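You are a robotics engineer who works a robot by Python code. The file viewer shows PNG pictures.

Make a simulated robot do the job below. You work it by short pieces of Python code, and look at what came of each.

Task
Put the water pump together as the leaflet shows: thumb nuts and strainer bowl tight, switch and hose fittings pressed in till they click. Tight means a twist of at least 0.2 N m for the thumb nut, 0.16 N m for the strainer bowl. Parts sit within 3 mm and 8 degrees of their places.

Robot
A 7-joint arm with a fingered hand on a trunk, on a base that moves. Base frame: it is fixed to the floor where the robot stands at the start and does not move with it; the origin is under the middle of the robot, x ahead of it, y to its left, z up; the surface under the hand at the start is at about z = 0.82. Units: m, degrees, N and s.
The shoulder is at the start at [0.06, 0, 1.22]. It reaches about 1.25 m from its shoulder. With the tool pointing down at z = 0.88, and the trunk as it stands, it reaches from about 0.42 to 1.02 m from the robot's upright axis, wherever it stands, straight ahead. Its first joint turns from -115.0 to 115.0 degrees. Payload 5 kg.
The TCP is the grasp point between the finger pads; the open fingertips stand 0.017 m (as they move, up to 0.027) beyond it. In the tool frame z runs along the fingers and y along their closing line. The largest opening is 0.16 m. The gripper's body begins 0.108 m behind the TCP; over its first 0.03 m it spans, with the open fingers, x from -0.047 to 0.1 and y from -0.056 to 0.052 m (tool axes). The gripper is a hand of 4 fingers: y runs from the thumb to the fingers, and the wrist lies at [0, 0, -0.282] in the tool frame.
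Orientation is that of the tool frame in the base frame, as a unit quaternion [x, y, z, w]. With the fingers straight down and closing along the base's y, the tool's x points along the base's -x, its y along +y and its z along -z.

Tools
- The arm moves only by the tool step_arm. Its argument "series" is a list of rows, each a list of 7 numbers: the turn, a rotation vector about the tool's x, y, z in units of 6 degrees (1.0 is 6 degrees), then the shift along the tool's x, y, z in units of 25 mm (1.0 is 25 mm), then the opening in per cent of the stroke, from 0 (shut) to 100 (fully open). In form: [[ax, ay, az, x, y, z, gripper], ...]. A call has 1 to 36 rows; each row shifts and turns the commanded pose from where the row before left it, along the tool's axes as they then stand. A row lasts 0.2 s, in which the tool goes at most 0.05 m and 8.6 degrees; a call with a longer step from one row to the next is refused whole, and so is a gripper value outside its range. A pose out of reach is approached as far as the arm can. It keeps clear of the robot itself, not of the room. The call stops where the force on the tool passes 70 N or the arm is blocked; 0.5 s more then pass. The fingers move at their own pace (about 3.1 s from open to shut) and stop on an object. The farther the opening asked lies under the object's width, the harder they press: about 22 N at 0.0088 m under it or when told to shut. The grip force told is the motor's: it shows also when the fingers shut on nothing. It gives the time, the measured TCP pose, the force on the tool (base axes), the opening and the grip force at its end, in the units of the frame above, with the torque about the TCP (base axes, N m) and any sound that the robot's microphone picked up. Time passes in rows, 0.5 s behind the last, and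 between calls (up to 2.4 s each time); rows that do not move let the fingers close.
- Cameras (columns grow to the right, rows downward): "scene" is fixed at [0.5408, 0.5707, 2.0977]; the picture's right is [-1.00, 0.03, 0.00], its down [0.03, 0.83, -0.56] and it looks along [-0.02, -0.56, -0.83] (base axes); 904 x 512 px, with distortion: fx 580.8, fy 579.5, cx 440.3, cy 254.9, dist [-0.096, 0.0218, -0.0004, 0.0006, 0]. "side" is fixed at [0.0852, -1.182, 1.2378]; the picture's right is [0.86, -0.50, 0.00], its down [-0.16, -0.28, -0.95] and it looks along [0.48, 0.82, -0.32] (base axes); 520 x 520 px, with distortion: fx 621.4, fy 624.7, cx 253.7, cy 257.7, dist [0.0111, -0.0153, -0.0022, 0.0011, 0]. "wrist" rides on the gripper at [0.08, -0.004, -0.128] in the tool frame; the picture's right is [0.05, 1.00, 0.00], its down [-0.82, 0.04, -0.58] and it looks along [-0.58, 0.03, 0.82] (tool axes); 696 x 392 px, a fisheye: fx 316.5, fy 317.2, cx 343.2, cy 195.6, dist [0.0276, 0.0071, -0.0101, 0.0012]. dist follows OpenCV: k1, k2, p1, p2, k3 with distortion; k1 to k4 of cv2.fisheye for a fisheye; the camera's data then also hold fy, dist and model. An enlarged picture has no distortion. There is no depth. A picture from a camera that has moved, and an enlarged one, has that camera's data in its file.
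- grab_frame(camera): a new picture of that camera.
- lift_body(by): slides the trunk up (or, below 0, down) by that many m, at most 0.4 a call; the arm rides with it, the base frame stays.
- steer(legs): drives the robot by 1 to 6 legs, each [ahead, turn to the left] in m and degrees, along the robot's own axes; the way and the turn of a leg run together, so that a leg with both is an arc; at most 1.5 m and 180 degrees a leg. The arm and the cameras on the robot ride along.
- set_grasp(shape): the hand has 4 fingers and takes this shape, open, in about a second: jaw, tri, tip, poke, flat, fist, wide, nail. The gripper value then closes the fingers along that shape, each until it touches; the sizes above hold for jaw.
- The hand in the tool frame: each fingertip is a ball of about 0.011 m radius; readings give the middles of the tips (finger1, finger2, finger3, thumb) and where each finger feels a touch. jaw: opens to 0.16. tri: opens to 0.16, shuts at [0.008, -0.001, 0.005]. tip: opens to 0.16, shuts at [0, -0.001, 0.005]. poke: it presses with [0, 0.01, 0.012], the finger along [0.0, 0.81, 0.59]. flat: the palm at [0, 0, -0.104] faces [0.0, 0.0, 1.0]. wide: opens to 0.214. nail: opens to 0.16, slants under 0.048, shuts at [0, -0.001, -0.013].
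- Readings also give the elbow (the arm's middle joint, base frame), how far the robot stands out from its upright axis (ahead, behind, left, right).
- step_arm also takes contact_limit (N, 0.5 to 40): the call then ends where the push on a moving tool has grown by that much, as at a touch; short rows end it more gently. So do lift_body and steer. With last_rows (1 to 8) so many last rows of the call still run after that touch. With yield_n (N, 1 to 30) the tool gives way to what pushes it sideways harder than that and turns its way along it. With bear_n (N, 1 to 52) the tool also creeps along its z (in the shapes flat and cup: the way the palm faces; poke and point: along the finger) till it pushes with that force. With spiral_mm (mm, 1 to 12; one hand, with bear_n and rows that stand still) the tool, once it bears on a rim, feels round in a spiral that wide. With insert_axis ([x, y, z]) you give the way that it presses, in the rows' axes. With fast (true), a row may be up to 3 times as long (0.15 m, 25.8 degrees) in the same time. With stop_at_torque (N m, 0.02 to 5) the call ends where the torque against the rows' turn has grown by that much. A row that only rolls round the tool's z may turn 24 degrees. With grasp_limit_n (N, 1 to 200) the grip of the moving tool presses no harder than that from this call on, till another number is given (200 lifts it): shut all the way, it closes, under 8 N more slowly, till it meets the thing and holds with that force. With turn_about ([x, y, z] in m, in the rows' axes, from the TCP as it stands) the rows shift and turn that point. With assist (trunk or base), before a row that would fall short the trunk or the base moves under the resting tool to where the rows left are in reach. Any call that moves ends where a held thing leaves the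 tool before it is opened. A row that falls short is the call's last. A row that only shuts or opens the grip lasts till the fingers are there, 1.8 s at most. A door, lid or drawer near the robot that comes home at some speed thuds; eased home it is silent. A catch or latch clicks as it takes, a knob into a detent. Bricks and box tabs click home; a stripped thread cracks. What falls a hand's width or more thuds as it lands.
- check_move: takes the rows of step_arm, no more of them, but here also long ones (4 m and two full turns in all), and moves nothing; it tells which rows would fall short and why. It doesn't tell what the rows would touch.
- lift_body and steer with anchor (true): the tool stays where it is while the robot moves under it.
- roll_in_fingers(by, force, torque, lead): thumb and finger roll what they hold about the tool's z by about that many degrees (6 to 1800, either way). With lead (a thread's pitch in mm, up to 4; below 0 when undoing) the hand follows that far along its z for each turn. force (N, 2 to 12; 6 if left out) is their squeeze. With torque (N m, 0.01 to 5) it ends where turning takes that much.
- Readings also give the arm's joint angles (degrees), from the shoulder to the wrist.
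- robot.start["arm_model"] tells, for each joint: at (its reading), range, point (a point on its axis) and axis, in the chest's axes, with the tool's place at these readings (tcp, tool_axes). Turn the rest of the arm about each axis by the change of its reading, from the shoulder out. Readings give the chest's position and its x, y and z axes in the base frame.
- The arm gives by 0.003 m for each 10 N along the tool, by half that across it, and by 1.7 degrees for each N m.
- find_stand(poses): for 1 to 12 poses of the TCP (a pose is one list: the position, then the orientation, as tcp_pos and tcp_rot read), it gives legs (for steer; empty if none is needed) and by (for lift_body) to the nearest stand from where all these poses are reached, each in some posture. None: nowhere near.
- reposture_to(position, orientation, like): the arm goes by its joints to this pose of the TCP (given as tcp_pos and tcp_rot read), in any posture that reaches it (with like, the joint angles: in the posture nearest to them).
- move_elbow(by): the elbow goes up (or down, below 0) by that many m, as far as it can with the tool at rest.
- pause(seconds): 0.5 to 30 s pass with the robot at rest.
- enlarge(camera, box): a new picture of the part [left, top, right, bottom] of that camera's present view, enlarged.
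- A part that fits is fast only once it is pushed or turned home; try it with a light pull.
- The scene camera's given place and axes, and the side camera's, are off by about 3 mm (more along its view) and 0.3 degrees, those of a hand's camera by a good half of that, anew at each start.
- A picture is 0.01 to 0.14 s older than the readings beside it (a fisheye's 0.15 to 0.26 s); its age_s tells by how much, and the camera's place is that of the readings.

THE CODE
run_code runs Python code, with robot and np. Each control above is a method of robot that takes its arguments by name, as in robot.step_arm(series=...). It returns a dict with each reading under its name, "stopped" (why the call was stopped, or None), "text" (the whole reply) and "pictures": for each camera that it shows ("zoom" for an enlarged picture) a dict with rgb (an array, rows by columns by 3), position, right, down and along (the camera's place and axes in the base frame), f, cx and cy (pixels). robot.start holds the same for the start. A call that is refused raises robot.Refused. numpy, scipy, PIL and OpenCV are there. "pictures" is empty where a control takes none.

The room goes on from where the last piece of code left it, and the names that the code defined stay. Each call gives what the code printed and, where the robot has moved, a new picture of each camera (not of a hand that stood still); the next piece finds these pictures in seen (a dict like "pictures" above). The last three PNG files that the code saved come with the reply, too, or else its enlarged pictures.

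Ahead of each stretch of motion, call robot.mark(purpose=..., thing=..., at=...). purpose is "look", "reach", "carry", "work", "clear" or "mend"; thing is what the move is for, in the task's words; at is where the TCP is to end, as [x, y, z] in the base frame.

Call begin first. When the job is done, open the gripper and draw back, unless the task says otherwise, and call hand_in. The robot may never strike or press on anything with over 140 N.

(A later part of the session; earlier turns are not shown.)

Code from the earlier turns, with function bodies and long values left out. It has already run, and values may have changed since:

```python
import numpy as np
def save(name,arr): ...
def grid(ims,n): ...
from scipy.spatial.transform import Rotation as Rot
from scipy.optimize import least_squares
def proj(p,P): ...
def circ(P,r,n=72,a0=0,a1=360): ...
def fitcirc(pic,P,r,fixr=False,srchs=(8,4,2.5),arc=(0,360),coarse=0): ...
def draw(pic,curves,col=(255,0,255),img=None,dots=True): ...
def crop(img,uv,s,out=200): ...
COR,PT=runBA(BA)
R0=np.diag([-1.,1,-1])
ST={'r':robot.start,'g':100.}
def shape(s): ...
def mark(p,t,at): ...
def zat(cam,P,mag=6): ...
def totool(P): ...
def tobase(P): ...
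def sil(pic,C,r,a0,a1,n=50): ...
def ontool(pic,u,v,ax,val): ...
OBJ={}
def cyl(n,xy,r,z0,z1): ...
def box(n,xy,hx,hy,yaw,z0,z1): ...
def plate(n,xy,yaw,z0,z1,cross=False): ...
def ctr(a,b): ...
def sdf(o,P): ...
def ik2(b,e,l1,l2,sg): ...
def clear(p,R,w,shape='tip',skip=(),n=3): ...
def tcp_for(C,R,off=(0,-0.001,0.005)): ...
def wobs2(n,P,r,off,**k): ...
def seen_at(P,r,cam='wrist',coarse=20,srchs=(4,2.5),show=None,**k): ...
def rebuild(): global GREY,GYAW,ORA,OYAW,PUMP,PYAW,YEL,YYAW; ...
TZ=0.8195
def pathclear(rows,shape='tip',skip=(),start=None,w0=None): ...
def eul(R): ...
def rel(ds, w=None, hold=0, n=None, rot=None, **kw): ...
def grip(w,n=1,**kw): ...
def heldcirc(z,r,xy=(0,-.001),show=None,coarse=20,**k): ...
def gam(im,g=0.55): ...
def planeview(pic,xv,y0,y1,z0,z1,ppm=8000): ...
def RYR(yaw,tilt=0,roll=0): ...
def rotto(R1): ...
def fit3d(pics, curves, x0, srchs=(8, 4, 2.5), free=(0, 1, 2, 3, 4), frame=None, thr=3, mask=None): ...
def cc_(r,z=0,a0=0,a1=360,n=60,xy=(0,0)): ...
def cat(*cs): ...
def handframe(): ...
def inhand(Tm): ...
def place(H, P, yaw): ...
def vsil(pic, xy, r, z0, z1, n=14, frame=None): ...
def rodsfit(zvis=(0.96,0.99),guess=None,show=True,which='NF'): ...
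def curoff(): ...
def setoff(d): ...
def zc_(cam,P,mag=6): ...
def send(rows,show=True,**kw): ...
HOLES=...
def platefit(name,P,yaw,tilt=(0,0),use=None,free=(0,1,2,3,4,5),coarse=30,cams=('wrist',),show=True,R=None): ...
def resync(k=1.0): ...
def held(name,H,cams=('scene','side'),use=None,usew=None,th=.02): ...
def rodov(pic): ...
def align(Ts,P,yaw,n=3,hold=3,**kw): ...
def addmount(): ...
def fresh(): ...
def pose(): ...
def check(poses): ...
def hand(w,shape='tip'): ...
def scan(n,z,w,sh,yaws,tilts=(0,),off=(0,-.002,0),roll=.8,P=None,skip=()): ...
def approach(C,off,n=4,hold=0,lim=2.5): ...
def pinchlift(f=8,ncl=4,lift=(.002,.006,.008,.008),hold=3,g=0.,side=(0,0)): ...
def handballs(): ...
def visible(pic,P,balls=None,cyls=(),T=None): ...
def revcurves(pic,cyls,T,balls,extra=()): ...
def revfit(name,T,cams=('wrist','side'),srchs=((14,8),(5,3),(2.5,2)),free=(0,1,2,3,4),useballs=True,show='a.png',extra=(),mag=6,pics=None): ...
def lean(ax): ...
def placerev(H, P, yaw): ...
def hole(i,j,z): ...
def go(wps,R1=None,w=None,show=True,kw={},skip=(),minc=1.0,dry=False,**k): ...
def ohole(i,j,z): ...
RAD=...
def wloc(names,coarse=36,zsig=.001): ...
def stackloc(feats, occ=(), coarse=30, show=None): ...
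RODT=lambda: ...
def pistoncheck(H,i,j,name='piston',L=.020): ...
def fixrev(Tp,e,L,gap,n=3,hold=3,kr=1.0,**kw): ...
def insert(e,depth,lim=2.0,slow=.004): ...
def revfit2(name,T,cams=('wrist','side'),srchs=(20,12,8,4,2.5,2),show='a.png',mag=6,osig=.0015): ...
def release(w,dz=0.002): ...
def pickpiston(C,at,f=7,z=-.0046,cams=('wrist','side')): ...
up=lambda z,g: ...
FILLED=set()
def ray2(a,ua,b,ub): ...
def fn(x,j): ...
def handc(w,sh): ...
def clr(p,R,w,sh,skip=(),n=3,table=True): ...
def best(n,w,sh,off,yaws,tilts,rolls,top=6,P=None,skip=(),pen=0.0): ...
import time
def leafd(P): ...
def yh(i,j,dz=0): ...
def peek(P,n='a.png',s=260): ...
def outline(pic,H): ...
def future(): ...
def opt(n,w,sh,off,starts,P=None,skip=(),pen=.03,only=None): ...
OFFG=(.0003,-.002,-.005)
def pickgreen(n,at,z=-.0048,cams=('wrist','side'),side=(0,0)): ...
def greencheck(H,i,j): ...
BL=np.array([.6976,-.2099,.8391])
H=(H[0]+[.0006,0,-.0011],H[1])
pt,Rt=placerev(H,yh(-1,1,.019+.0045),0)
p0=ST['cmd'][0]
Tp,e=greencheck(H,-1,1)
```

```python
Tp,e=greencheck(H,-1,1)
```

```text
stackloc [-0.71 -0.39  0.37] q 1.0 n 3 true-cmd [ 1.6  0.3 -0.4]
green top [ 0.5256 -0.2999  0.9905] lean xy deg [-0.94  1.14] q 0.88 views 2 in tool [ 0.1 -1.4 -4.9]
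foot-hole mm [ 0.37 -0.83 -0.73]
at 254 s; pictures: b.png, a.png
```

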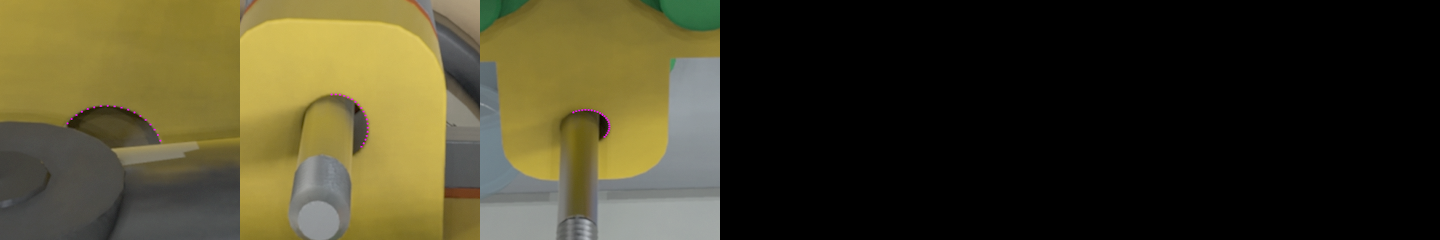

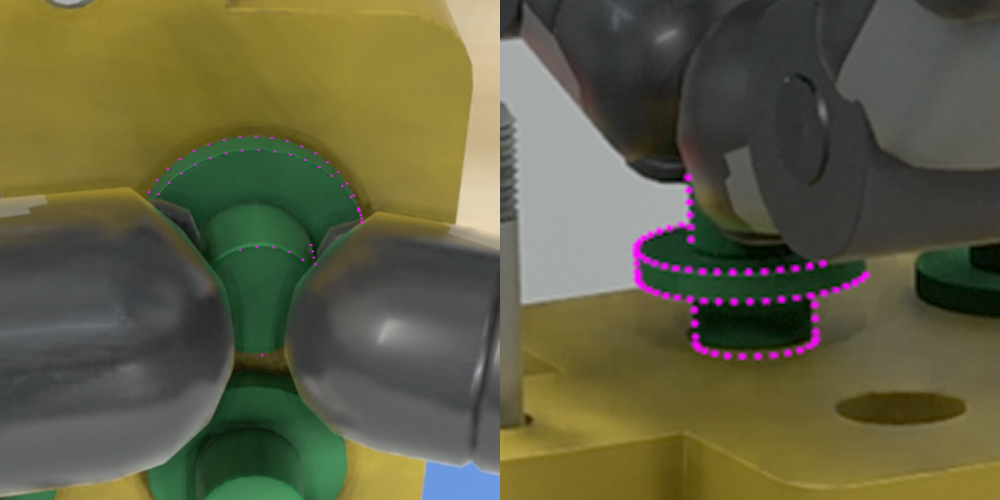

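```python
r=rel([([-.0002,.0008,.0001],2),([0,0,-.002],3),([0,0.0002,-.0046],3)],contact_limit=2,hold=2)
peek(yh(-1,1,.006))
```

```text
t 256.5 p [ 0.5255 -0.2972  0.981 ] ypr [0.49 0.92 4.67] F [0.3, -0.6, 0.1] T [-0.01, 0.03, -0.02] w 0.0042 ff 7.0 stop None
    mean force: [0.32, -0.55, -0.02]
    fingertips: [[0.0295, 0.0971, 0.004], [0.0005, 0.0125, -0.0126], [-0.0299, 0.0945, 0.0061], [-0.0002, -0.0154, -0.0136]]
    touch: [-, [-0.0001, 0.0051, -0.003], -, [-0.0022, -0.007, -0.0017]]
    joint angles: [61.3, 34.7, 33.5, 118.0, -24.7, 38.0, -102.2]
    joints allow a turn about the tool's z of: [350.0, -100.0]
    meas-cmd mm [1.6 0.2 1.4] cmd ypr [0.03 0.71 4.9 ]
at 257 s; pictures: scene, wrist, side, a.png
```

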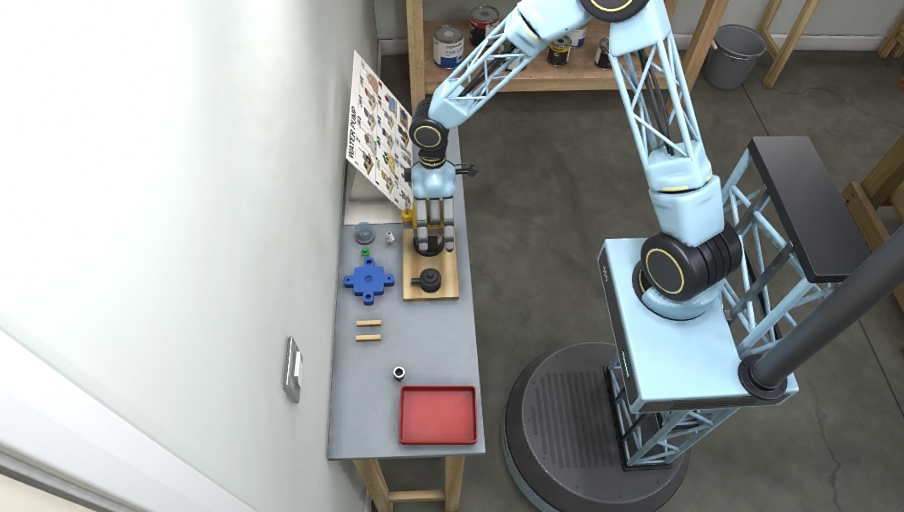

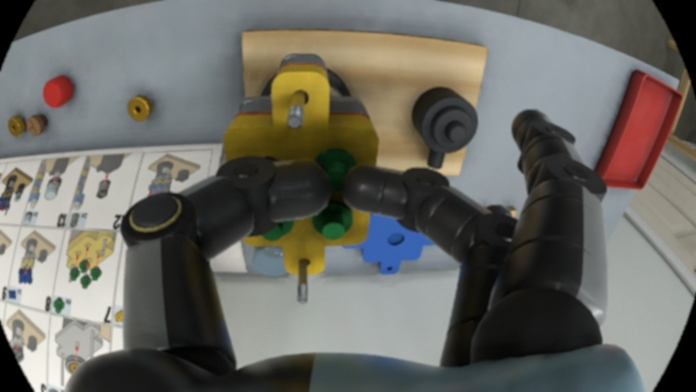

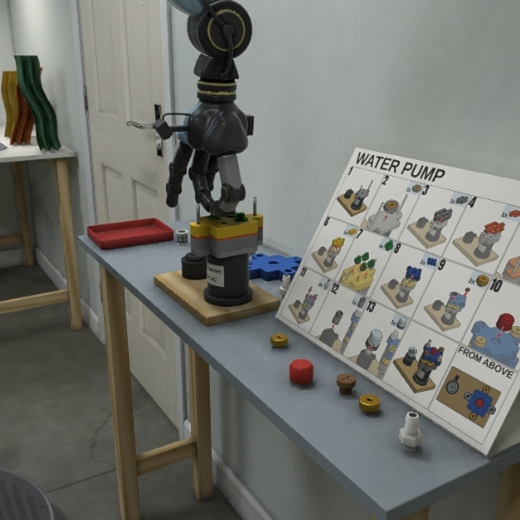

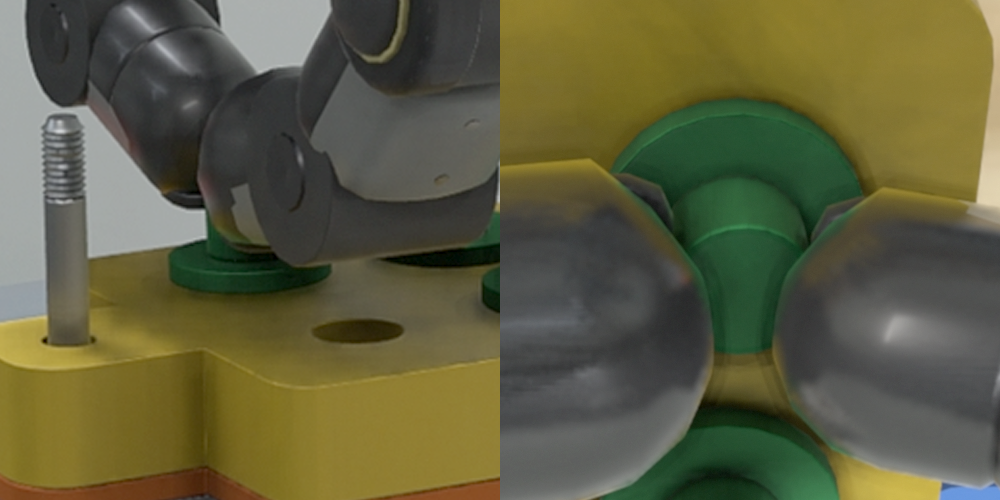

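```python
FILLED.add((-1,1)); cyl('vm1',yh(-1,1),.006,.972,.9841); cyl('vm1',yh(-1,1),.0115,.972,.9751)
EG=(134,-22,12.5); Rg=RYR(*EG); pg=tcp_for(PT['g1'],Rg,OFFG); print(pg)
for dy in(0,.2,.4,.6,.8):
    for dx in(-.2,0,.1):
        print(dx,dy,[clr(pg+np.array([dx,dy,1])*h,Rg,.010,'nail',skip=['g1'],n=1)[0] for h in(.005,.012,.02,.035,.05,.08,.12)])
def toytr(R):
    # inverse of RYR
    a=Rot.from_matrix(R@R0.T).as_euler('ZXY',degrees=True); return a
print(toytr(Rg), toytr(ST['cmd'][1]))
```

```text
[ 0.7098 -0.3058  0.8344]
-0.2 0 [(4.0, 'blue'), (1.9, 'leaflet'), (-3.4, 'leaflet'), (-11.2, 'leaflet'), (-9.9, 'grey'), (-11.3, 'yellow'), (-0.0, 'rodF')]
0 0 [(4.7, 'blue'), (4.0, 'leaflet'), (-0.0, 'leaflet'), (-7.6, 'leaflet'), (-10.2, 'leaflet'), (-1.8, 'yellow'), (5.9, 'wall')]
0.1 0 [(5.1, 'blue'), (4.7, 'wall'), (1.7, 'leaflet'), (-4.6, 'leaflet'), (-10.9, 'leaflet'), (-2.1, 'wall'), (-6.1, 'wall')]
-0.2 0.2 [(3.5, 'blue'), (2.1, 'leaflet'), (-3.1, 'leaflet'), (-8.2, 'leaflet'), (-13.9, 'grey'), (-18.5, 'yellow'), (-9.3, 'rodF')]
0 0.2 [(4.2, 'blue'), (4.2, 'leaflet'), (0.3, 'leaflet'), (-6.3, 'leaflet'), (-7.8, 'flange'), (-10.9, 'yellow'), (-1.3, 'rodF')]
0.1 0.2 [(4.6, 'blue'), (4.7, 'wall'), (2.1, 'leaflet'), (-3.7, 'leaflet'), (-5.2, 'leaflet'), (-2.9, 'yellow'), (-6.2, 'wall')]
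-0.2 0.4 [(3.1, 'blue'), (2.4, 'leaflet'), (-2.2, 'leaflet'), (-7.8, 'flange'), (-15.1, 'flange'), (-17.4, 'yellow'), (-1.3, 'yellow')]
0 0.4 [(3.7, 'blue'), (4.4, 'leaflet'), (1.0, 'leaflet'), (-2.0, 'flange'), (-9.8, 'flange'), (-13.0, 'grey'), (-6.4, 'rodF')]
0.1 0.4 [(4.0, 'blue'), (4.7, 'wall'), (2.6, 'leaflet'), (0.9, 'leaflet'), (-4.8, 'flange'), (-6.2, 'grey'), (-6.4, 'wall')]
-0.2 0.6 [(2.6, 'blue'), (2.7, 'leaflet'), (-0.2, 'flange'), (-7.8, 'flange'), (-15.1, 'flange'), (-20.6, 'grey'), (-1.3, 'yellow')]
0 0.6 [(3.2, 'blue'), (4.7, 'leaflet'), (2.8, 'leaflet'), (-2.0, 'flange'), (-9.7, 'flange'), (-15.7, 'grey'), (3.1, 'yellow')]
0.1 0.6 [(3.5, 'blue'), (4.7, 'wall'), (3.9, 'wall'), (1.2, 'flange'), (-4.7, 'flange'), (-7.7, 'grey'), (-6.6, 'wall')]
-0.2 0.8 [(2.0, 'blue'), (3.4, 'leaflet'), (0.8, 'flange'), (-7.7, 'flange'), (-14.0, 'flange'), (-9.8, 'grey'), (2.2, 'yellow')]
0 0.8 [(2.6, 'blue'), (3.7, 'blue'), (4.3, 'flange'), (-1.9, 'flange'), (-9.6, 'flange'), (-9.9, 'grey'), (5.3, 'wall')]
0.1 0.8 [(3.0, 'blue'), (3.7, 'blue'), (3.8, 'wall'), (1.2, 'flange'), (-4.7, 'flange'), (-7.4, 'grey'), (-6.7, 'wall')]
[134.   12.5  22. ] [-0.0304  4.8984  0.7114]
at 257 s; pictures: none, as the robot has not moved
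```

```python
def objs_near(c,rad=.35,skip=()):
    return [(k,o) for k,v in OBJ.items() if k not in skip for o in v if k=='wall' or np.linalg.norm(o[1]-c[:2])<rad]
def mind(P,r,obs):
    d=np.minimum(leafd(P),P[:,2]-TZ)-r
    for k,o in obs: d=np.minimum(d,sdf(o,P)-r)
    return d
def posev(x,off): R=RYR(*x[3:]); return x[:3]-R@np.array(off),R
def planout(x0,x1,Hs,off,obs,K=6,sub=5,want=.012,it=60,lam=1.0,init=None):
    # x: part-top position + (yaw,tilt,roll); spline through K waypoints
    from scipy.interpolate import CubicSpline
    sc=np.array([1,1,1,.0015,.0025,.0025]); s=np.linspace(0,1,K+1); u=np.linspace(0,1,K*sub+1)
    X0=np.array([x0+(x1-x0)*t for t in s]) if init is None else init
    def traj(v): X=X0.copy(); X[1:-1]+=v.reshape(K-1,6)/sc; return X,CubicSpline(s,X)(u)
    def res(v):
        X,T=traj(v); Ps=[]
        for x in T[1:]: p,R=posev(x,off); Ps.append(Hs[:,:3]@R.T+p)
        d=mind(np.vstack(Ps),np.tile(Hs[:,3],len(Ps)),obs).reshape(len(Ps),-1)
        soft=-np.log(np.exp(-np.clip(d,-.05,.05)/.001).sum(1))*.001
        return np.r_[np.maximum(0,want-soft)**2/want*6,(np.diff(X*sc,2,axis=0)*lam*.12).ravel(),(np.diff(X*sc,axis=0)*.03).ravel()]
    r=least_squares(res,np.zeros((K-1)*6),x_scale=.01,diff_step=None,max_nfev=it)
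    return traj(r.x)
obs=objs_near(PT['g1'],.25,skip=['g1']); print(len(obs))
x0=np.r_[PT['g1'],EG]; x1=np.array([.675,-.20,1.0,110,-8,6])
Hs=hand(.010,'nail'); t0=time.time()
X,T=planout(x0,x1,Hs,OFFG,obs,K=6,sub=4,it=25); print(time.time()-t0); print(np.round(X,3))
for x in T[::2]: p,R=posev(x,OFFG); print(np.round(x,3),clr(p,R,.010,'nail',n=3))
```

```text
32
14.163089990615845
[[  0.711  -0.303   0.839 134.    -22.     12.5  ]
 [  0.722  -0.272   0.87  136.564 -25.964   0.099]
 [  0.715  -0.236   0.881 133.249 -24.889   4.51 ]
 [  0.713  -0.209   0.922 133.702 -23.237   7.535]
 [  0.699  -0.203   0.952 125.068 -18.739   9.417]
 [  0.683  -0.207   0.974 116.571 -12.853   7.01 ]
 [  0.675  -0.2     1.    110.     -8.      6.   ]]
[  0.711  -0.303   0.839 134.    -22.     12.5  ] [(-0.3, 'g1'), (2.7, 'blue'), (5.9, 'wall')]
[  0.72   -0.288   0.862 137.103 -25.019   2.727] [(12.2, 'wall'), (12.4, 'flange'), (14.6, 'grey')]
[  0.722  -0.272   0.87  136.564 -25.964   0.099] [(11.6, 'flange'), (12.2, 'wall'), (13.5, 'fitB')]
[  0.719  -0.254   0.873 134.555 -25.649   1.674] [(12.0, 'wall'), (16.7, 'flange'), (19.5, 'motor')]
[  0.715  -0.236   0.881 133.249 -24.889   4.51 ] [(11.8, 'wall'), (17.0, 'flange'), (17.1, 'motor')]
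[  0.715  -0.221   0.9   133.853 -24.241   6.332] [(11.8, 'wall'), (14.0, 'flange'), (17.7, 'grey')]
[  0.713  -0.209   0.922 133.702 -23.237   7.535] [(11.9, 'grey'), (11.9, 'wall'), (13.3, 'flange')]
[  0.708  -0.203   0.939 130.225 -21.337   8.816] [(11.4, 'orange'), (11.6, 'yellow'), (11.7, 'grey')]
[  0.699  -0.203   0.952 125.068 -18.739   9.417] [(11.7, 'yellow'), (13.8, 'wall'), (17.6, 'rodF')]
[  0.691  -0.205   0.963 120.442 -15.81    8.578] [(13.5, 'rodF'), (17.8, 'wall'), (18.4, 'yellow')]
[  0.683  -0.207   0.974 116.571 -12.853   7.01 ] [(17.0, 'rodF'), (21.1, 'v11'), (21.1, 'yellow')]
[  0.677  -0.206   0.986 113.181 -10.154   5.791] [(23.4, 'v11'), (26.0, 'wall'), (27.0, 'rodF')]
[  0.675  -0.2     1.    110.     -8.      6.   ] [(25.7, 'wall'), (38.4, 'v11'), (42.8, 'yellow')]
at 257 s; pictures: none, as the robot has not moved
```

```python
from scipy.interpolate import PchipInterpolator
def cmdx(off):
    p,R=ST['cmd']; a=toytr(R); return np.r_[p+R@np.array(off),a[0],-a[2],a[1]]
def mk6(X,off,w=None,gr=(0,.7),v=.04,acc=.009,amax=7.8,hold=0,vend=None):
    # X: waypoints (point at off, yaw, tilt, roll), the first is the commanded pose
    X=np.array(X,float); seg=np.maximum(np.linalg.norm(np.diff(X[:,:3],axis=0),axis=1)/v,np.linalg.norm(np.diff(X[:,3:],axis=0),axis=1)/amax)
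    s=np.r_[0,np.cumsum(np.maximum(seg,.3)**.8)]; f=PchipInterpolator(s,X); u=np.linspace(0,s[-1],1500); T=f(u)
    from scipy.ndimage import gaussian_filter1d
    ext=np.vstack([2*T[0]-T[:0:-1],T,2*T[-1]-T[-2::-1]]); T=gaussian_filter1d(ext,18,axis=0)[len(T)-1:2*len(T)-1]
    PS=[posev(x,off) for x in T[::3]]+[posev(X[-1],off)]; P=np.array([a for a,b in PS]); Rr=Rot.from_matrix([b for a,b in PS])
    dl=np.linalg.norm(np.diff(P,axis=0),axis=1)+1e-9; da=np.degrees((Rr[:-1].inv()*Rr[1:]).magnitude()); L=np.r_[0,np.cumsum(np.maximum(dl,da*.003))]; m=(L[1:]+L[:-1])/2
    vv=np.minimum(v,np.sqrt(2*acc*np.minimum(m,L[-1]-m))+.001)
    if vend: vv=np.minimum(vv,vend[0]+np.maximum(0,L[-1]-m-vend[1])*.35)
    dt=np.maximum(np.diff(L)/vv,da/amax); tt=np.r_[0,np.cumsum(dt)]; N=int(np.ceil(tt[-1])); idx=np.interp(np.linspace(0,tt[-1],N+1),tt,np.arange(len(P)))
    from scipy.spatial.transform import Slerp
    Pn=np.stack([np.interp(idx,np.arange(len(P)),P[:,i]) for i in range(3)],1); Rn=Slerp(np.arange(len(P)),Rr)(idx).as_matrix()
    Pn[0],Rn[0]=ST['cmd']; g0=ST['g']; g1=g0 if w is None else w/.0016; rows=[]
    for i in range(N):
        g=g0+(g1-g0)*float(np.clip(((i+1)/N-gr[0])/(gr[1]-gr[0]),0,1))
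        rows.append([float(a) for a in np.r_[np.degrees(Rot.from_matrix(Rn[i].T@Rn[i+1]).as_rotvec())/6,Rn[i].T@(Pn[i+1]-Pn[i])/.025,g]])
    return rows+[[0.]*6+[float(g1)]]*hold
def pc6(rows,sh,w0,skip=(),extra=None):
    p,R=ST['cmd']; best={}; w=w0; holding=sh.endswith('+')
    for i,r in enumerate(rows):
        p0_,R0_=p,R
        for h in(.5,1):
            p=p0_+R0_@np.array(r[3:6])*.025*h; R=R0_@Rot.from_rotvec(np.radians(np.array(r[:3])*6*h)).as_matrix()
            if not holding: w+=np.clip(r[6]*.0016-w,-.005,.005)
            for d,k in clr(p,R,round(w,3),sh,skip,5):
                if d<best.get(k,(1e9,))[0]: best[k]=(d,i)
    return sorted([(v[0],k,v[1]) for k,v in best.items()])[:6]
xs=cmdx(OFFG); print(xs)
tail=lambda o:[[.700,-.190,.945,130+o,-21,7],[.713,-.228,.884,133+o,-24,5],[.718,-.277,.868,136+o,-25,2.5],[.714,-.299,.854,135+o,-23.5,7]]
Xp=[xs,xs+[0,0,.05,0,0,0],[.60,-.22,1.05,55,-5,5],[.675,-.185,1.0,112,-14,6]]+tail(0)
rows=mk6(Xp,OFFG,w=.010,vend=(.012,.04),hold=3); print(len(rows),pc6(rows,'nail',.011,skip=['vm1'])); print(robot.check_move(series=rows[:36])['text'])
Xn=[xs,xs+[0,0,.055,-5,0,0],[.585,-.22,1.06,-90,-5,5],[.635,-.17,1.03,-175,-12,6],[.68,-.175,.985,-218,-18,6]]+tail(-360)
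rowsn=mk6(Xn,OFFG,w=.010,vend=(.012,.04),hold=3); print(len(rowsn),pc6(rowsn,'nail',.011,skip=['vm1']))
def chk(rows,k=2):
    p,R=ST['cmd']; ps=[]
    for r in rows: p=p+R@np.array(r[3:6])*.025; R=R@Rot.from_rotvec(np.radians(np.array(r[:3])*6)).as_matrix(); ps.append((p,R))
    check(ps[k-1::k]+[ps[-1]])
chk(rowsn)
```

```text
[ 0.5237 -0.2998  0.9844 -0.0304 -0.7114  4.8984]
32 [(7.4, 'flange', 26), (8.5, 'leaflet', 28), (10.8, 'grey', 25), (11.0, 'yellow', 0), (12.8, 'blue', 28), (13.0, 'wall', 23)]
every row is in reach
fingertips at the last pose, as now bent (base frame): [[0.669, -0.388, 0.87], [0.704, -0.305, 0.862], [0.628, -0.351, 0.845], [0.723, -0.284, 0.86]]
43 [(7.4, 'flange', 37), (8.5, 'leaflet', 39), (10.3, 'grey', 32), (11.3, 'yellow', 0), (12.7, 'orange', 32), (12.8, 'blue', 39)]
every row is in reach
fingertips at the last pose, as now bent (base frame): [[0.668, -0.388, 0.87], [0.703, -0.305, 0.862], [0.628, -0.351, 0.845], [0.722, -0.285, 0.86]]
at 257 s; pictures: scene, wrist, side
```

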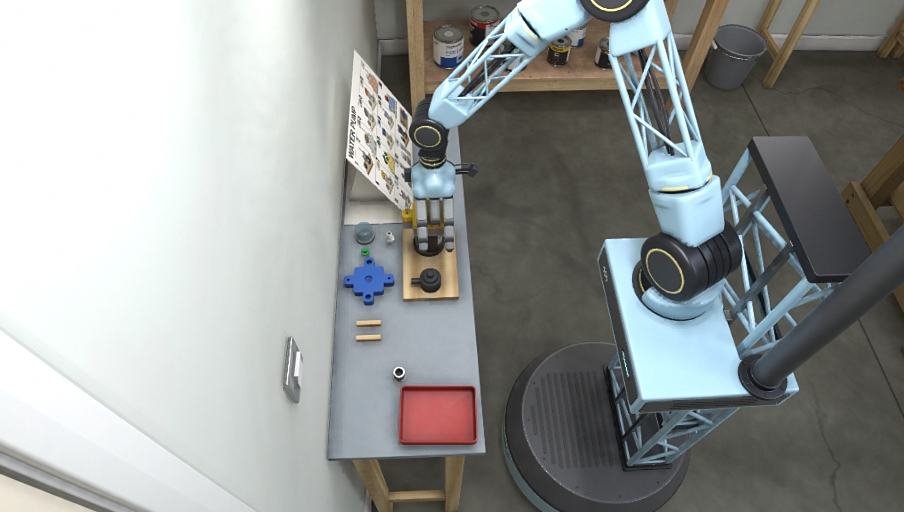

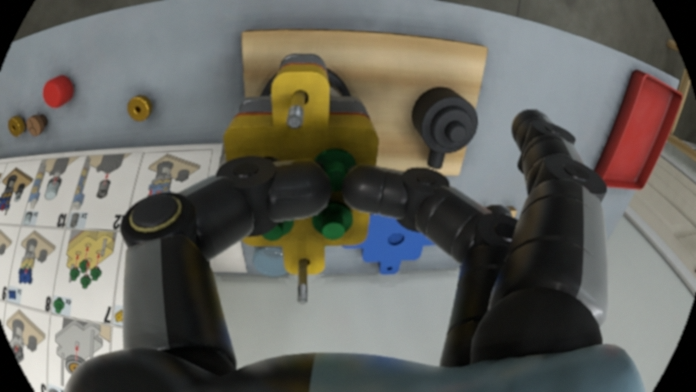

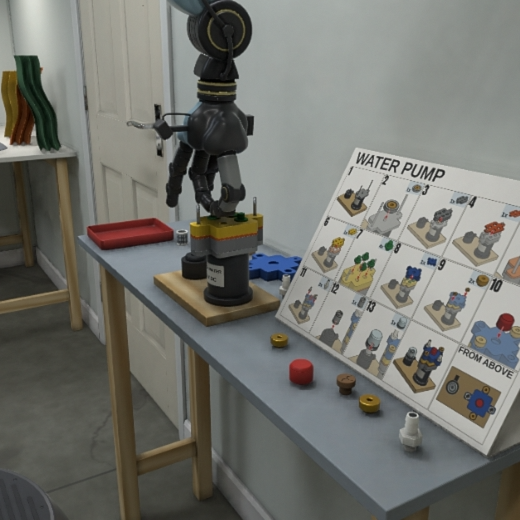

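```python
mark('clear','green valve',ST['cmd'][0]+[0,0,.05])
r=release(.011,dz=0.0001)
xs=cmdx(OFFG)
Xp=[xs,xs+[0,0,.05,0,0,0],[.60,-.22,1.05,55,-5,5],[.675,-.18,1.0,112,-14,6],[.702,-.183,.945,130,-21,6],[.714,-.225,.886,133,-24,4]]
rows=mk6(Xp,OFFG,w=.011,vend=(.02,.06),hold=3); print(len(rows),pc6(rows,'nail',.011,skip=['vm1']))
mark('reach','green valve',pg)
r=send(rows)
```

```text
t 258.0 p [ 0.5255 -0.2971  0.9811] ypr [0.49 0.92 4.69] F [0.7, -0.2, 0.2] T [0.04, 0.02, 0.03] w 0.0107 ff 0.0 stop None
    fingertips: [[0.0305, 0.1219, -0.0117], [0.0009, 0.0162, -0.0112], [-0.0303, 0.1224, -0.0133], [0.0002, -0.0189, -0.0135]]
    joint angles: [61.3, 34.7, 33.5, 118.0, -24.7, 38.0, -102.2]
    joints allow a turn about the tool's z of: [350.0, -100.0]
    meas-cmd mm [1.6 0.3 1.6] cmd ypr [0.03 0.71 4.9 ]
28 [(10.8, 'yellow', 0), (12.4, 'wall', 24), (13.9, 'flange', 22), (15.0, 'grey', 22), (15.7, 'v1m', 0), (17.4, 'orange', 21)]
t 263.7 p [ 0.7165 -0.2273  0.884 ] ypr [135.13  24.13   4.78] F [0.1, -0.2, 0.3] T [-0.02, -0.01, -0.01] w 0.0108 ff 0.1 stop None
    mean force: [0.12, 0.07, -0.18]
    fingertips: [[0.0304, 0.1256, -0.015], [0.0009, 0.0162, -0.0112], [-0.03, 0.1221, -0.0117], [0.0002, -0.0189, -0.0135]]
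    joint angles: [41.6, 52.5, 37.4, 111.7, -93.6, 42.3, -160.9]
    joints allow a turn about the tool's z of: [340.0, -10.0]
    meas-cmd mm [3.  0.6 2.5] cmd ypr [134.78  23.94   4.38]
at 264 s; pictures: scene, wrist, side
```

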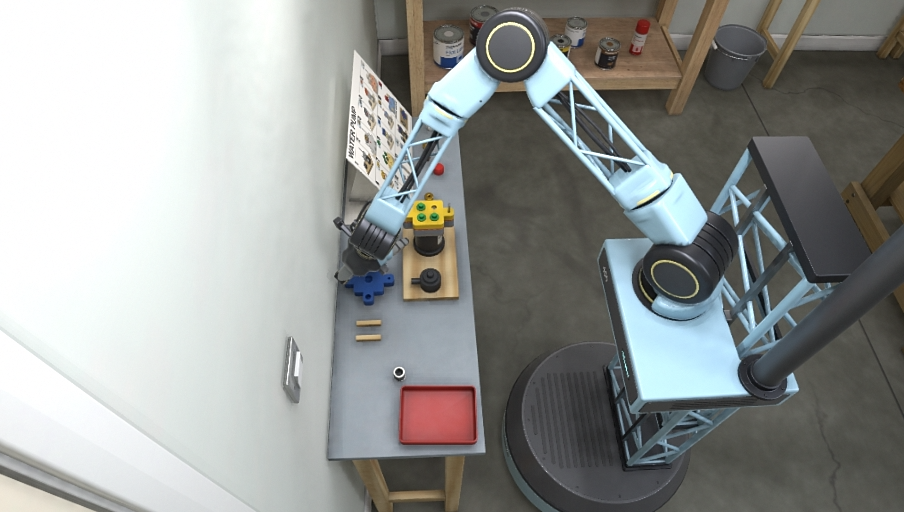

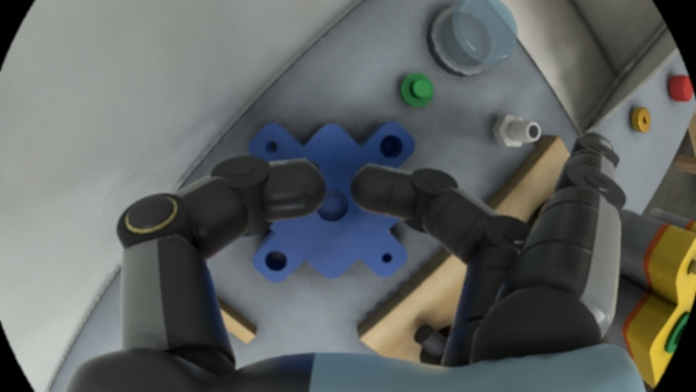

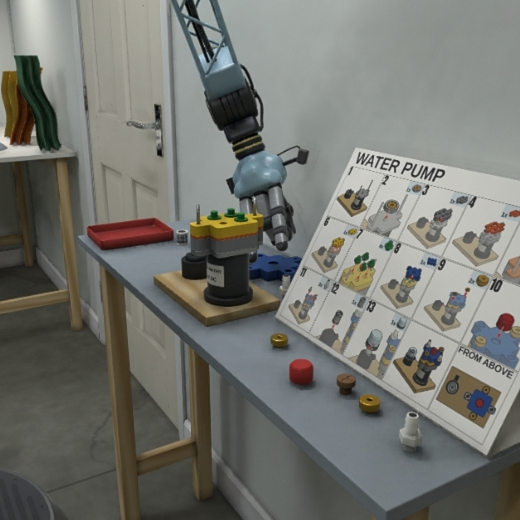

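```python
print(HOLES['blue'])
Tb=platefit('blue',BL,.4,free=(0,1,2,5)); print(Tb[0]-BL)
wloc(['g1','fitB','blueC'],zsig=.003)
xs=cmdx(OFFG); d=pose()[0]-ST['cmd'][0]
X2=np.array([xs,[.718,-.277,.868,135,-25,2.5],[.7135,-.299,.854,134.5,-23.5,7.5]]); X2[1:,:3]-=d*.7
rows=mk6(X2,OFFG,w=.011,v=.005,acc=.003,hold=3); print(len(rows))
c0=ST['cmd']; ST['cmd']=(c0[0]+d,c0[1]); print(pc6(rows,'nail',.011)); ST['cmd']=c0
chk(rows,3); check([posev(X2[1],OFFG),posev(X2[2],OFFG),(pg,Rg)])
```

```text
[((-0.052, 0), 0.0037), ((0.052, 0), 0.0037), ((0, -0.052), 0.00725), ((0, 0.052), 0.00725), ((0, 0), 0.0103)]
  skip wrist (0, -0.052) 0.51
  skip wrist (0, 0.052) 0.44
  skip wrist (0, 0) 0.47
blue fit [ 0.6999 -0.2096  0.8424] [0.   0.   0.49] q 1.0 n 2
[0.0023 0.0003 0.0033]
  no fitB 0.51
  no blueC 0.47
wloc ['g1'] [ 2.  -0.8  0. ] res [0. 0.]
true-cmd [1.  1.4 2.5]
21
[(7.2, 'leaflet', 17), (7.6, 'flange', 12), (10.7, 'grey', 11), (11.3, 'wall', 0), (12.8, 'blue', 17), (18.2, 'motor', 4)]
every row is in reach
fingertips at the last pose, as now bent (base frame): [[0.643, -0.402, 0.89], [0.7, -0.309, 0.861], [0.605, -0.364, 0.863], [0.723, -0.284, 0.858]]
every row is in reach
fingertips at the last pose, as now bent (base frame): [[0.643, -0.402, 0.887], [0.698, -0.311, 0.849], [0.603, -0.365, 0.861], [0.722, -0.287, 0.843]]
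at 264 s; pictures: scene, wrist, side, a.png
```

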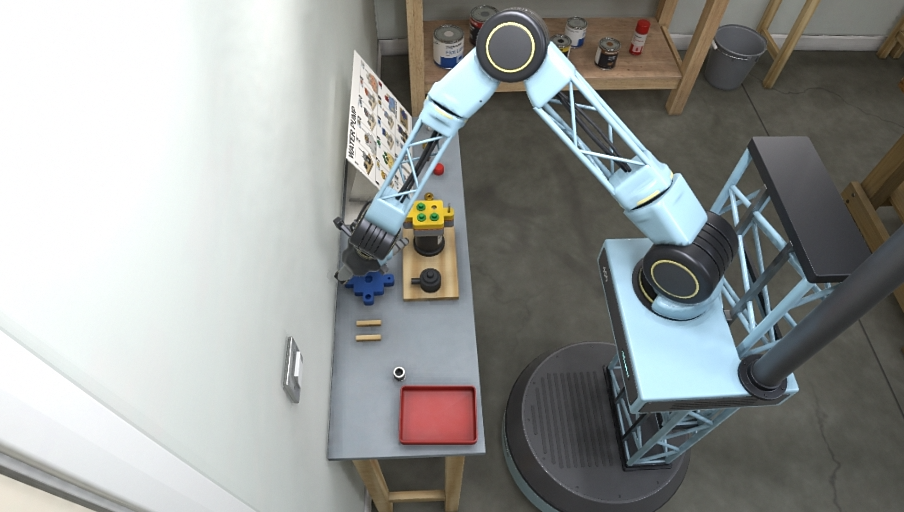

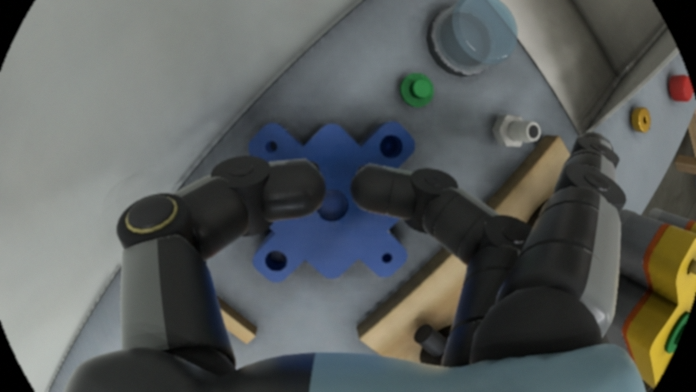

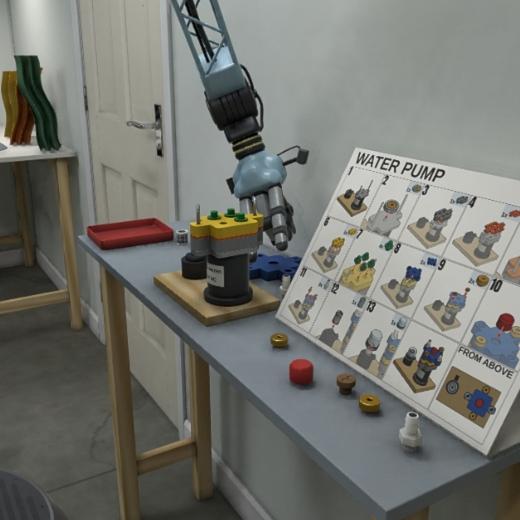

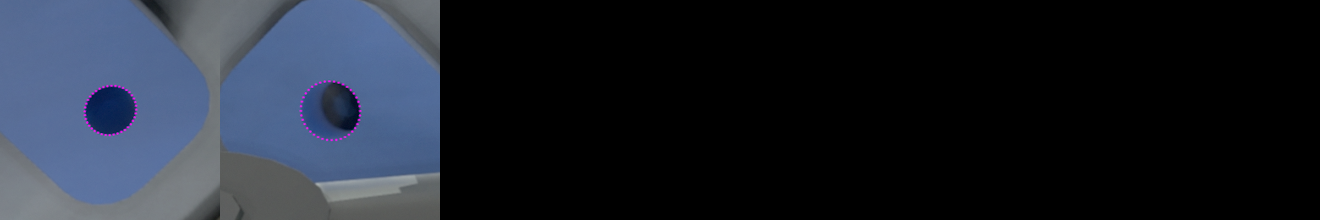

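```python
Tb=platefit('blue',BL+[0,0,.003],.4,free=(0,1,2,5),use=[0,1],show=False); setoff(Tb[0]-BL); print(curoff(),pose()[0]-ST['cmd'][0])
ims=[]
for xy,r_ in HOLES['blue']:
    C=BL+Rot.from_euler('z',.45,degrees=True).apply([*xy,0]); pc=zc_('wrist',C); C2,rr,q=fitcirc(pc,C,r_,srchs=(14,8,4,2.5)); print(xy,np.round((C2-BL)*1000,2),round(rr*1000,2),round(q,2))
    ims.append(gam(crop(draw(pc,[circ(C2,rr,40)]),proj(pc,C2)[0],330,260),.6))
save('a.png',grid(ims,5))
for n in('g1','fitB'):
    C,rr,q=fitcirc(zc_('wrist',PT[n]),PT[n],RAD[n],coarse=20,srchs=(6,4,2.5)); print(n,np.round((C-PT[n])*1000,2),rr,q)
```

```text
blue fit [ 0.6979 -0.2088  0.8422] [0.   0.   0.48] q 1.0 n 2
[0.0023 0.0003 0.0032] [ 0.0007  0.0003 -0.0006]
(-0.052, 0) [-52.    -0.45   0.  ] 3.68 1.0
(0.052, 0) [52.05  0.44  0.  ] 3.68 0.96
(0, -0.052) [  0.44 -52.08   0.  ] 7.37 1.0
(0, 0.052) [-0.43 51.95  0.  ] 7.37 1.0
(0, 0) [-0.04 -0.01  0.  ] 10.37 0.78
g1 [0.13 0.2  0.  ] 0.005776211144136949 0.875
fitB [ 0.02 -0.26  0.  ] 0.004441110840142646 1.0
at 264 s; pictures: a.png
```

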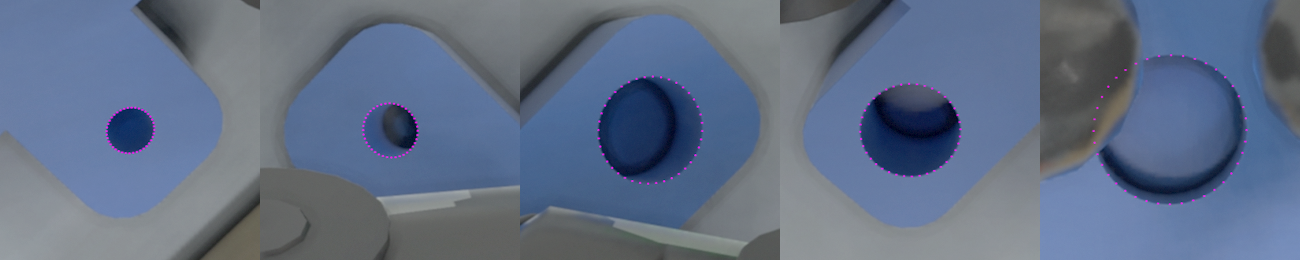

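```python
HOLES['blue']=[((-.052,0),.0037),((.052,0),.0037),((0,-.052),.00737),((0,.052),.00737),((0,0),.01037)]; BYAW=.48
xs=cmdx(OFFG); d=pose()[0]-ST['cmd'][0]
X2=np.array([xs,[.718,-.277,.867,135,-25,2.5],[.7135,-.299,.853,134.5,-23.5,8]]); X2[1:,:3]-=d*.7
rows=mk6(X2,OFFG,w=.010,v=.005,acc=.003,hold=3); print(len(rows),pc6(rows,'nail',.011))
r=send(rows,contact_limit=3)
wloc(['g1','fitB'],zsig=.003)
```

```text
21 [(6.9, 'leaflet', 17), (7.7, 'flange', 12), (10.9, 'grey', 10), (11.9, 'blue', 17), (12.1, 'wall', 2), (12.9, 'g1', 17)]
t 268.1 p [ 0.7137 -0.3008  0.8468] ypr [138.36  23.38   9.11] F [-0.1, 0.1, 1.3] T [0.02, -0.05, -0.01] w 0.0108 ff 0.0 stop None
    mean force: [-0.05, -0.1, -0.02]
    fingertips: [[0.0304, 0.1256, -0.015], [0.0009, 0.0162, -0.0112], [-0.03, 0.1221, -0.0117], [0.0002, -0.0189, -0.0135]]
    joint angles: [43.6, 56.3, 33.5, 106.9, -94.2, 41.3, -168.9]
    joints allow a turn about the tool's z of: [360.0, 0.0]
    meas-cmd mm [ 1.4  1.5 -2.2] cmd ypr [137.96  23.26   8.71]
  no fitB 0.26
wloc ['g1'] [ 2.3  0.7 -0.4] res [0. 0.]
true-cmd [-1.   0.9 -1.8]
at 268 s; pictures: scene, wrist, side, 1090_zoom.png, 1091_zoom.png
```

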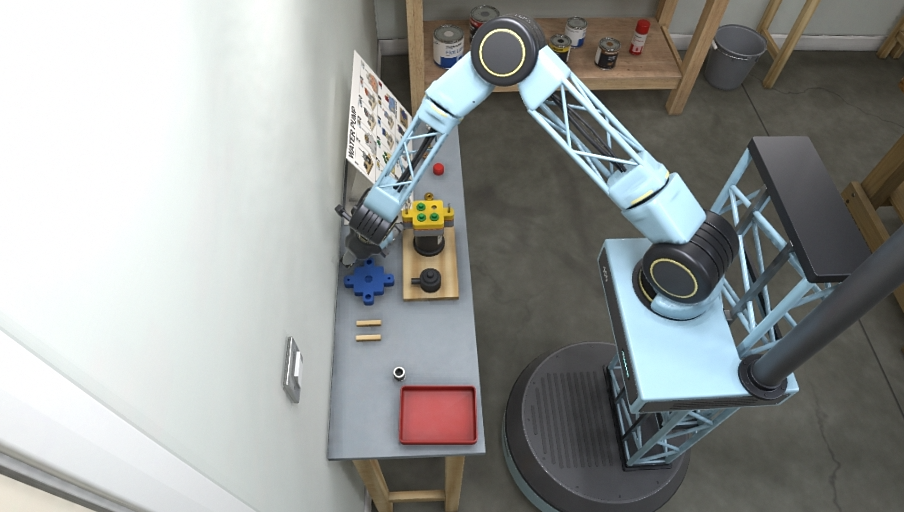

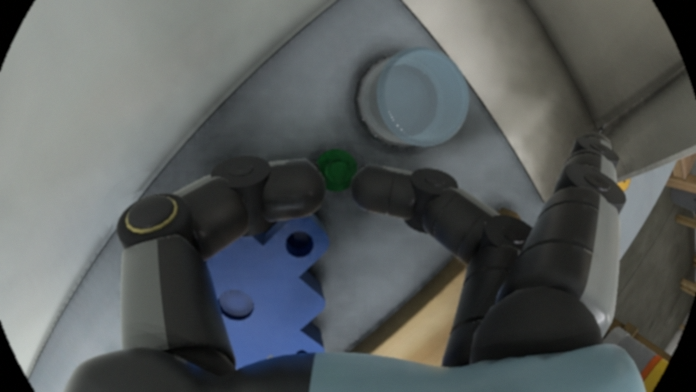

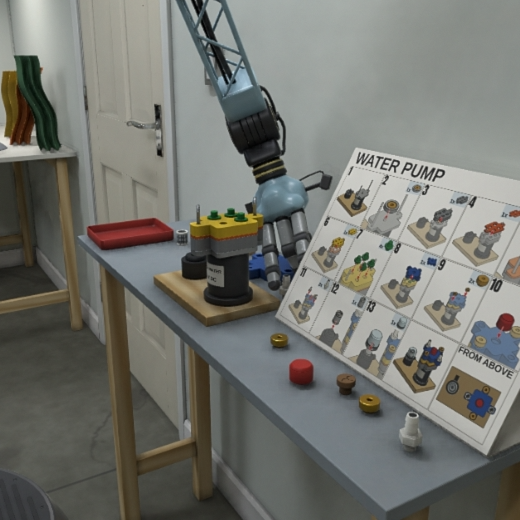

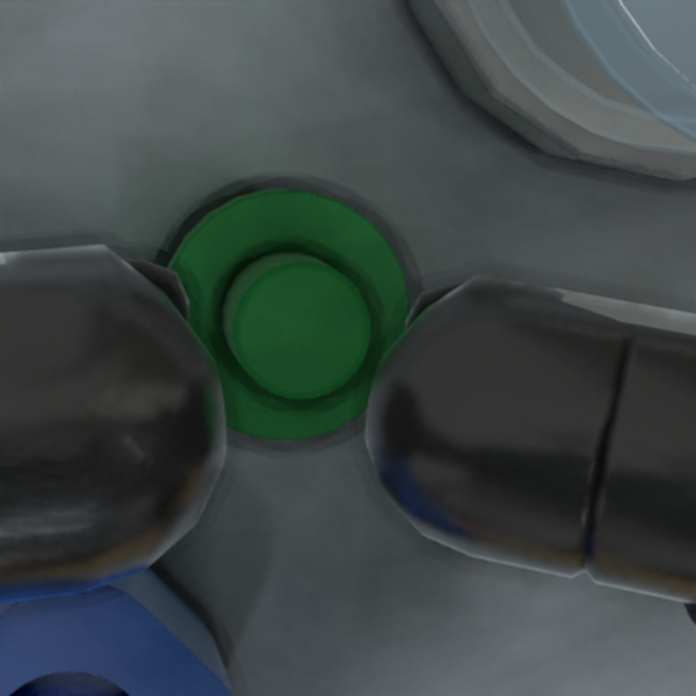

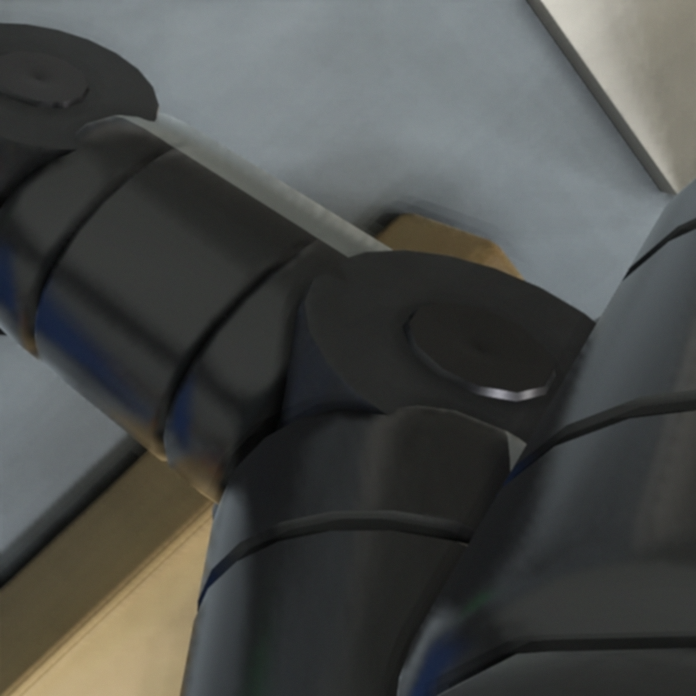

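```python
bh=lambda xy: BL+Rot.from_euler('z',BYAW,degrees=True).apply([*xy,0])
PT['g1']=PT['g1']+[.0001,.0002,0]
ft=[(bh((0,-.052)),.00737),(bh((0,0)),.01037),(PT['g1']-[0,0,.009],.0115),(np.array([.7141,-.3562,.8581]),.0236)]
stackloc(ft,show='a.png'); print(totool(PT['g1']))
p,R=pose(); EG=(133.5,-22,12.5); Rg=RYR(*EG); pg=tcp_for(PT['g1'],Rg,(.0003,-.002,-.0048))
print(pg-p,clr(pg,Rg,.010,'nail+',skip=['g1'],n=6))
c0=ST['cmd']; check([(c0[0]+pg-p,Rg@R.T@c0[1])])
```

```text
stackloc [ 0.12 -0.08  0.79] q 0.83 n 4 true-cmd [-1.1  0.9 -2.6]
[-0.0027 -0.0002  0.0074]
[-0.0014 -0.0041 -0.0119] [(2.5, 'base'), (2.9, 'blue'), (4.3, 'fitB'), (5.9, 'wall'), (8.6, 'table'), (9.1, 'bowl')]
every row is in reach
fingertips at the last pose, as now bent (base frame): [[0.643, -0.402, 0.889], [0.699, -0.311, 0.852], [0.603, -0.364, 0.864], [0.723, -0.288, 0.846]]
at 268 s; pictures: scene, wrist, side, a.png
```

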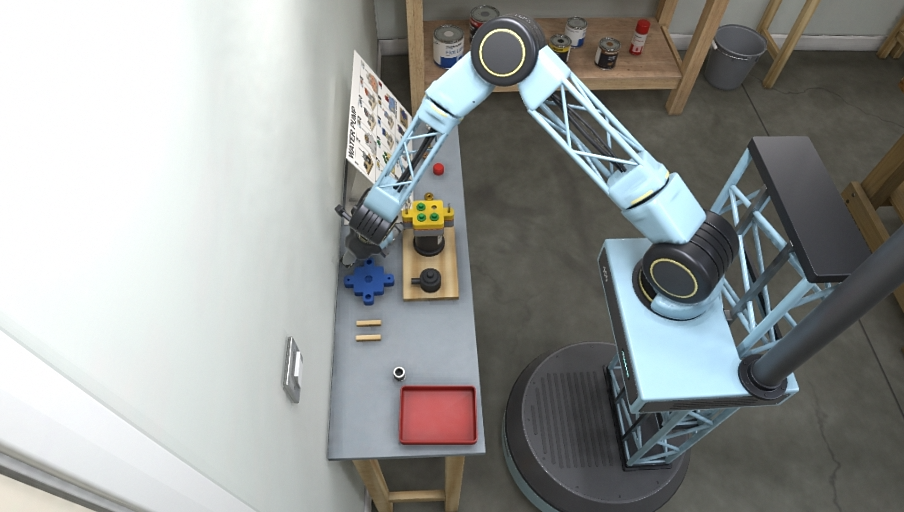

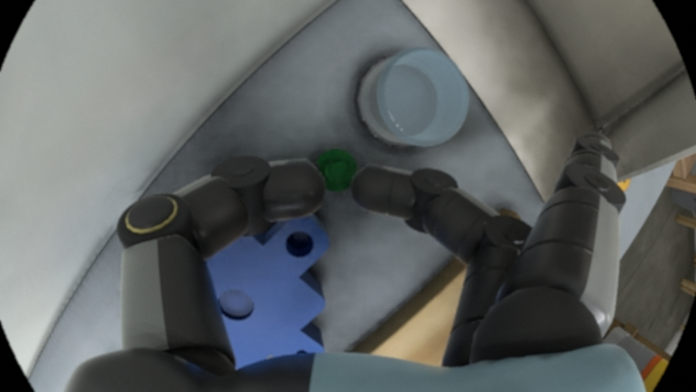

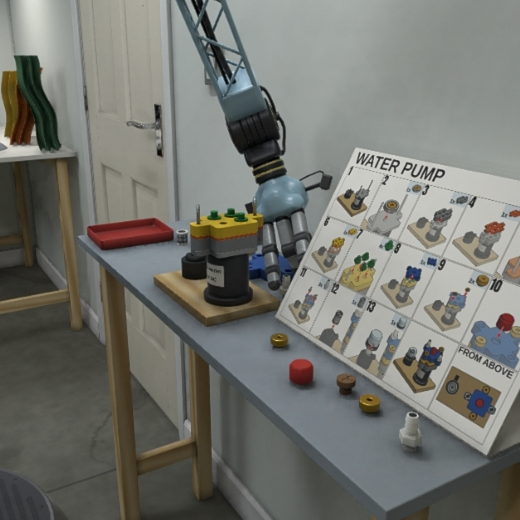

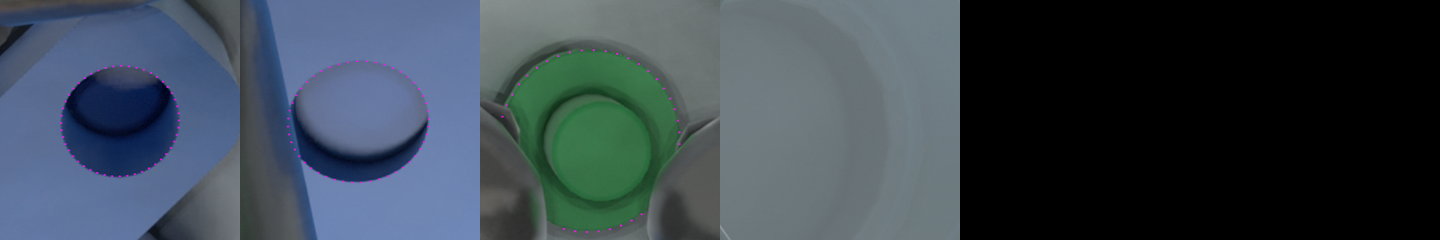

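```python
pg=tcp_for(PT['g1']-[0,0,.002],Rg,(.0002,-.002,-.003)); d=pg-p+[-.0003,.0003,-.0005]; rv=np.degrees(Rot.from_matrix(Rg@R.T).as_rotvec()); print(d,rv)
r=rel([(np.r_[d[:2],d[2]*.55],4),([0,0,d[2]*.45],3)],rot=rv,contact_limit=2.5,hold=3)
stackloc(ft,show='a.png'); print('2mm under top, in tool',totool(PT['g1']-[0,0,.002])*1000, toytr(pose()[1]), clr(*pose(),.010,'nail+',skip=['g1'],n=5))
```

```text
[-0.0019 -0.0031 -0.0127] [-1.7238  4.1008 -1.5175]
t 270.3 p [ 0.7113 -0.3024  0.8388] ypr [138.2   21.78  12.29] F [0.5, 0.3, 0.3] T [0.0, -0.02, -0.01] w 0.0108 ff 0.0 stop None
    mean force: [0.46, 0.35, -0.13]
    fingertips: [[0.0304, 0.1256, -0.015], [0.0009, 0.0162, -0.0112], [-0.03, 0.1221, -0.0117], [0.0002, -0.0189, -0.0135]]
    joint angles: [43.0, 58.2, 34.1, 104.5, -90.9, 45.3, -172.1]
    joints allow a turn about the tool's z of: [340.0, 0.0]
    meas-cmd mm [0.8 3.  2.4] cmd ypr [138.1   21.36  13.06]
stackloc [1.47 1.36 1.34] q 0.72 n 4 true-cmd [-0.7  1.7  1. ]
2mm under top, in tool [-0.4637 -1.8915  0.3047] [133.5849  11.3972  22.2415] [(2.9, 'base'), (3.1, 'blue'), (3.5, 'fitB'), (8.4, 'wall'), (8.5, 'leaflet')]
at 270 s; pictures: scene, wrist, side, a.png
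```

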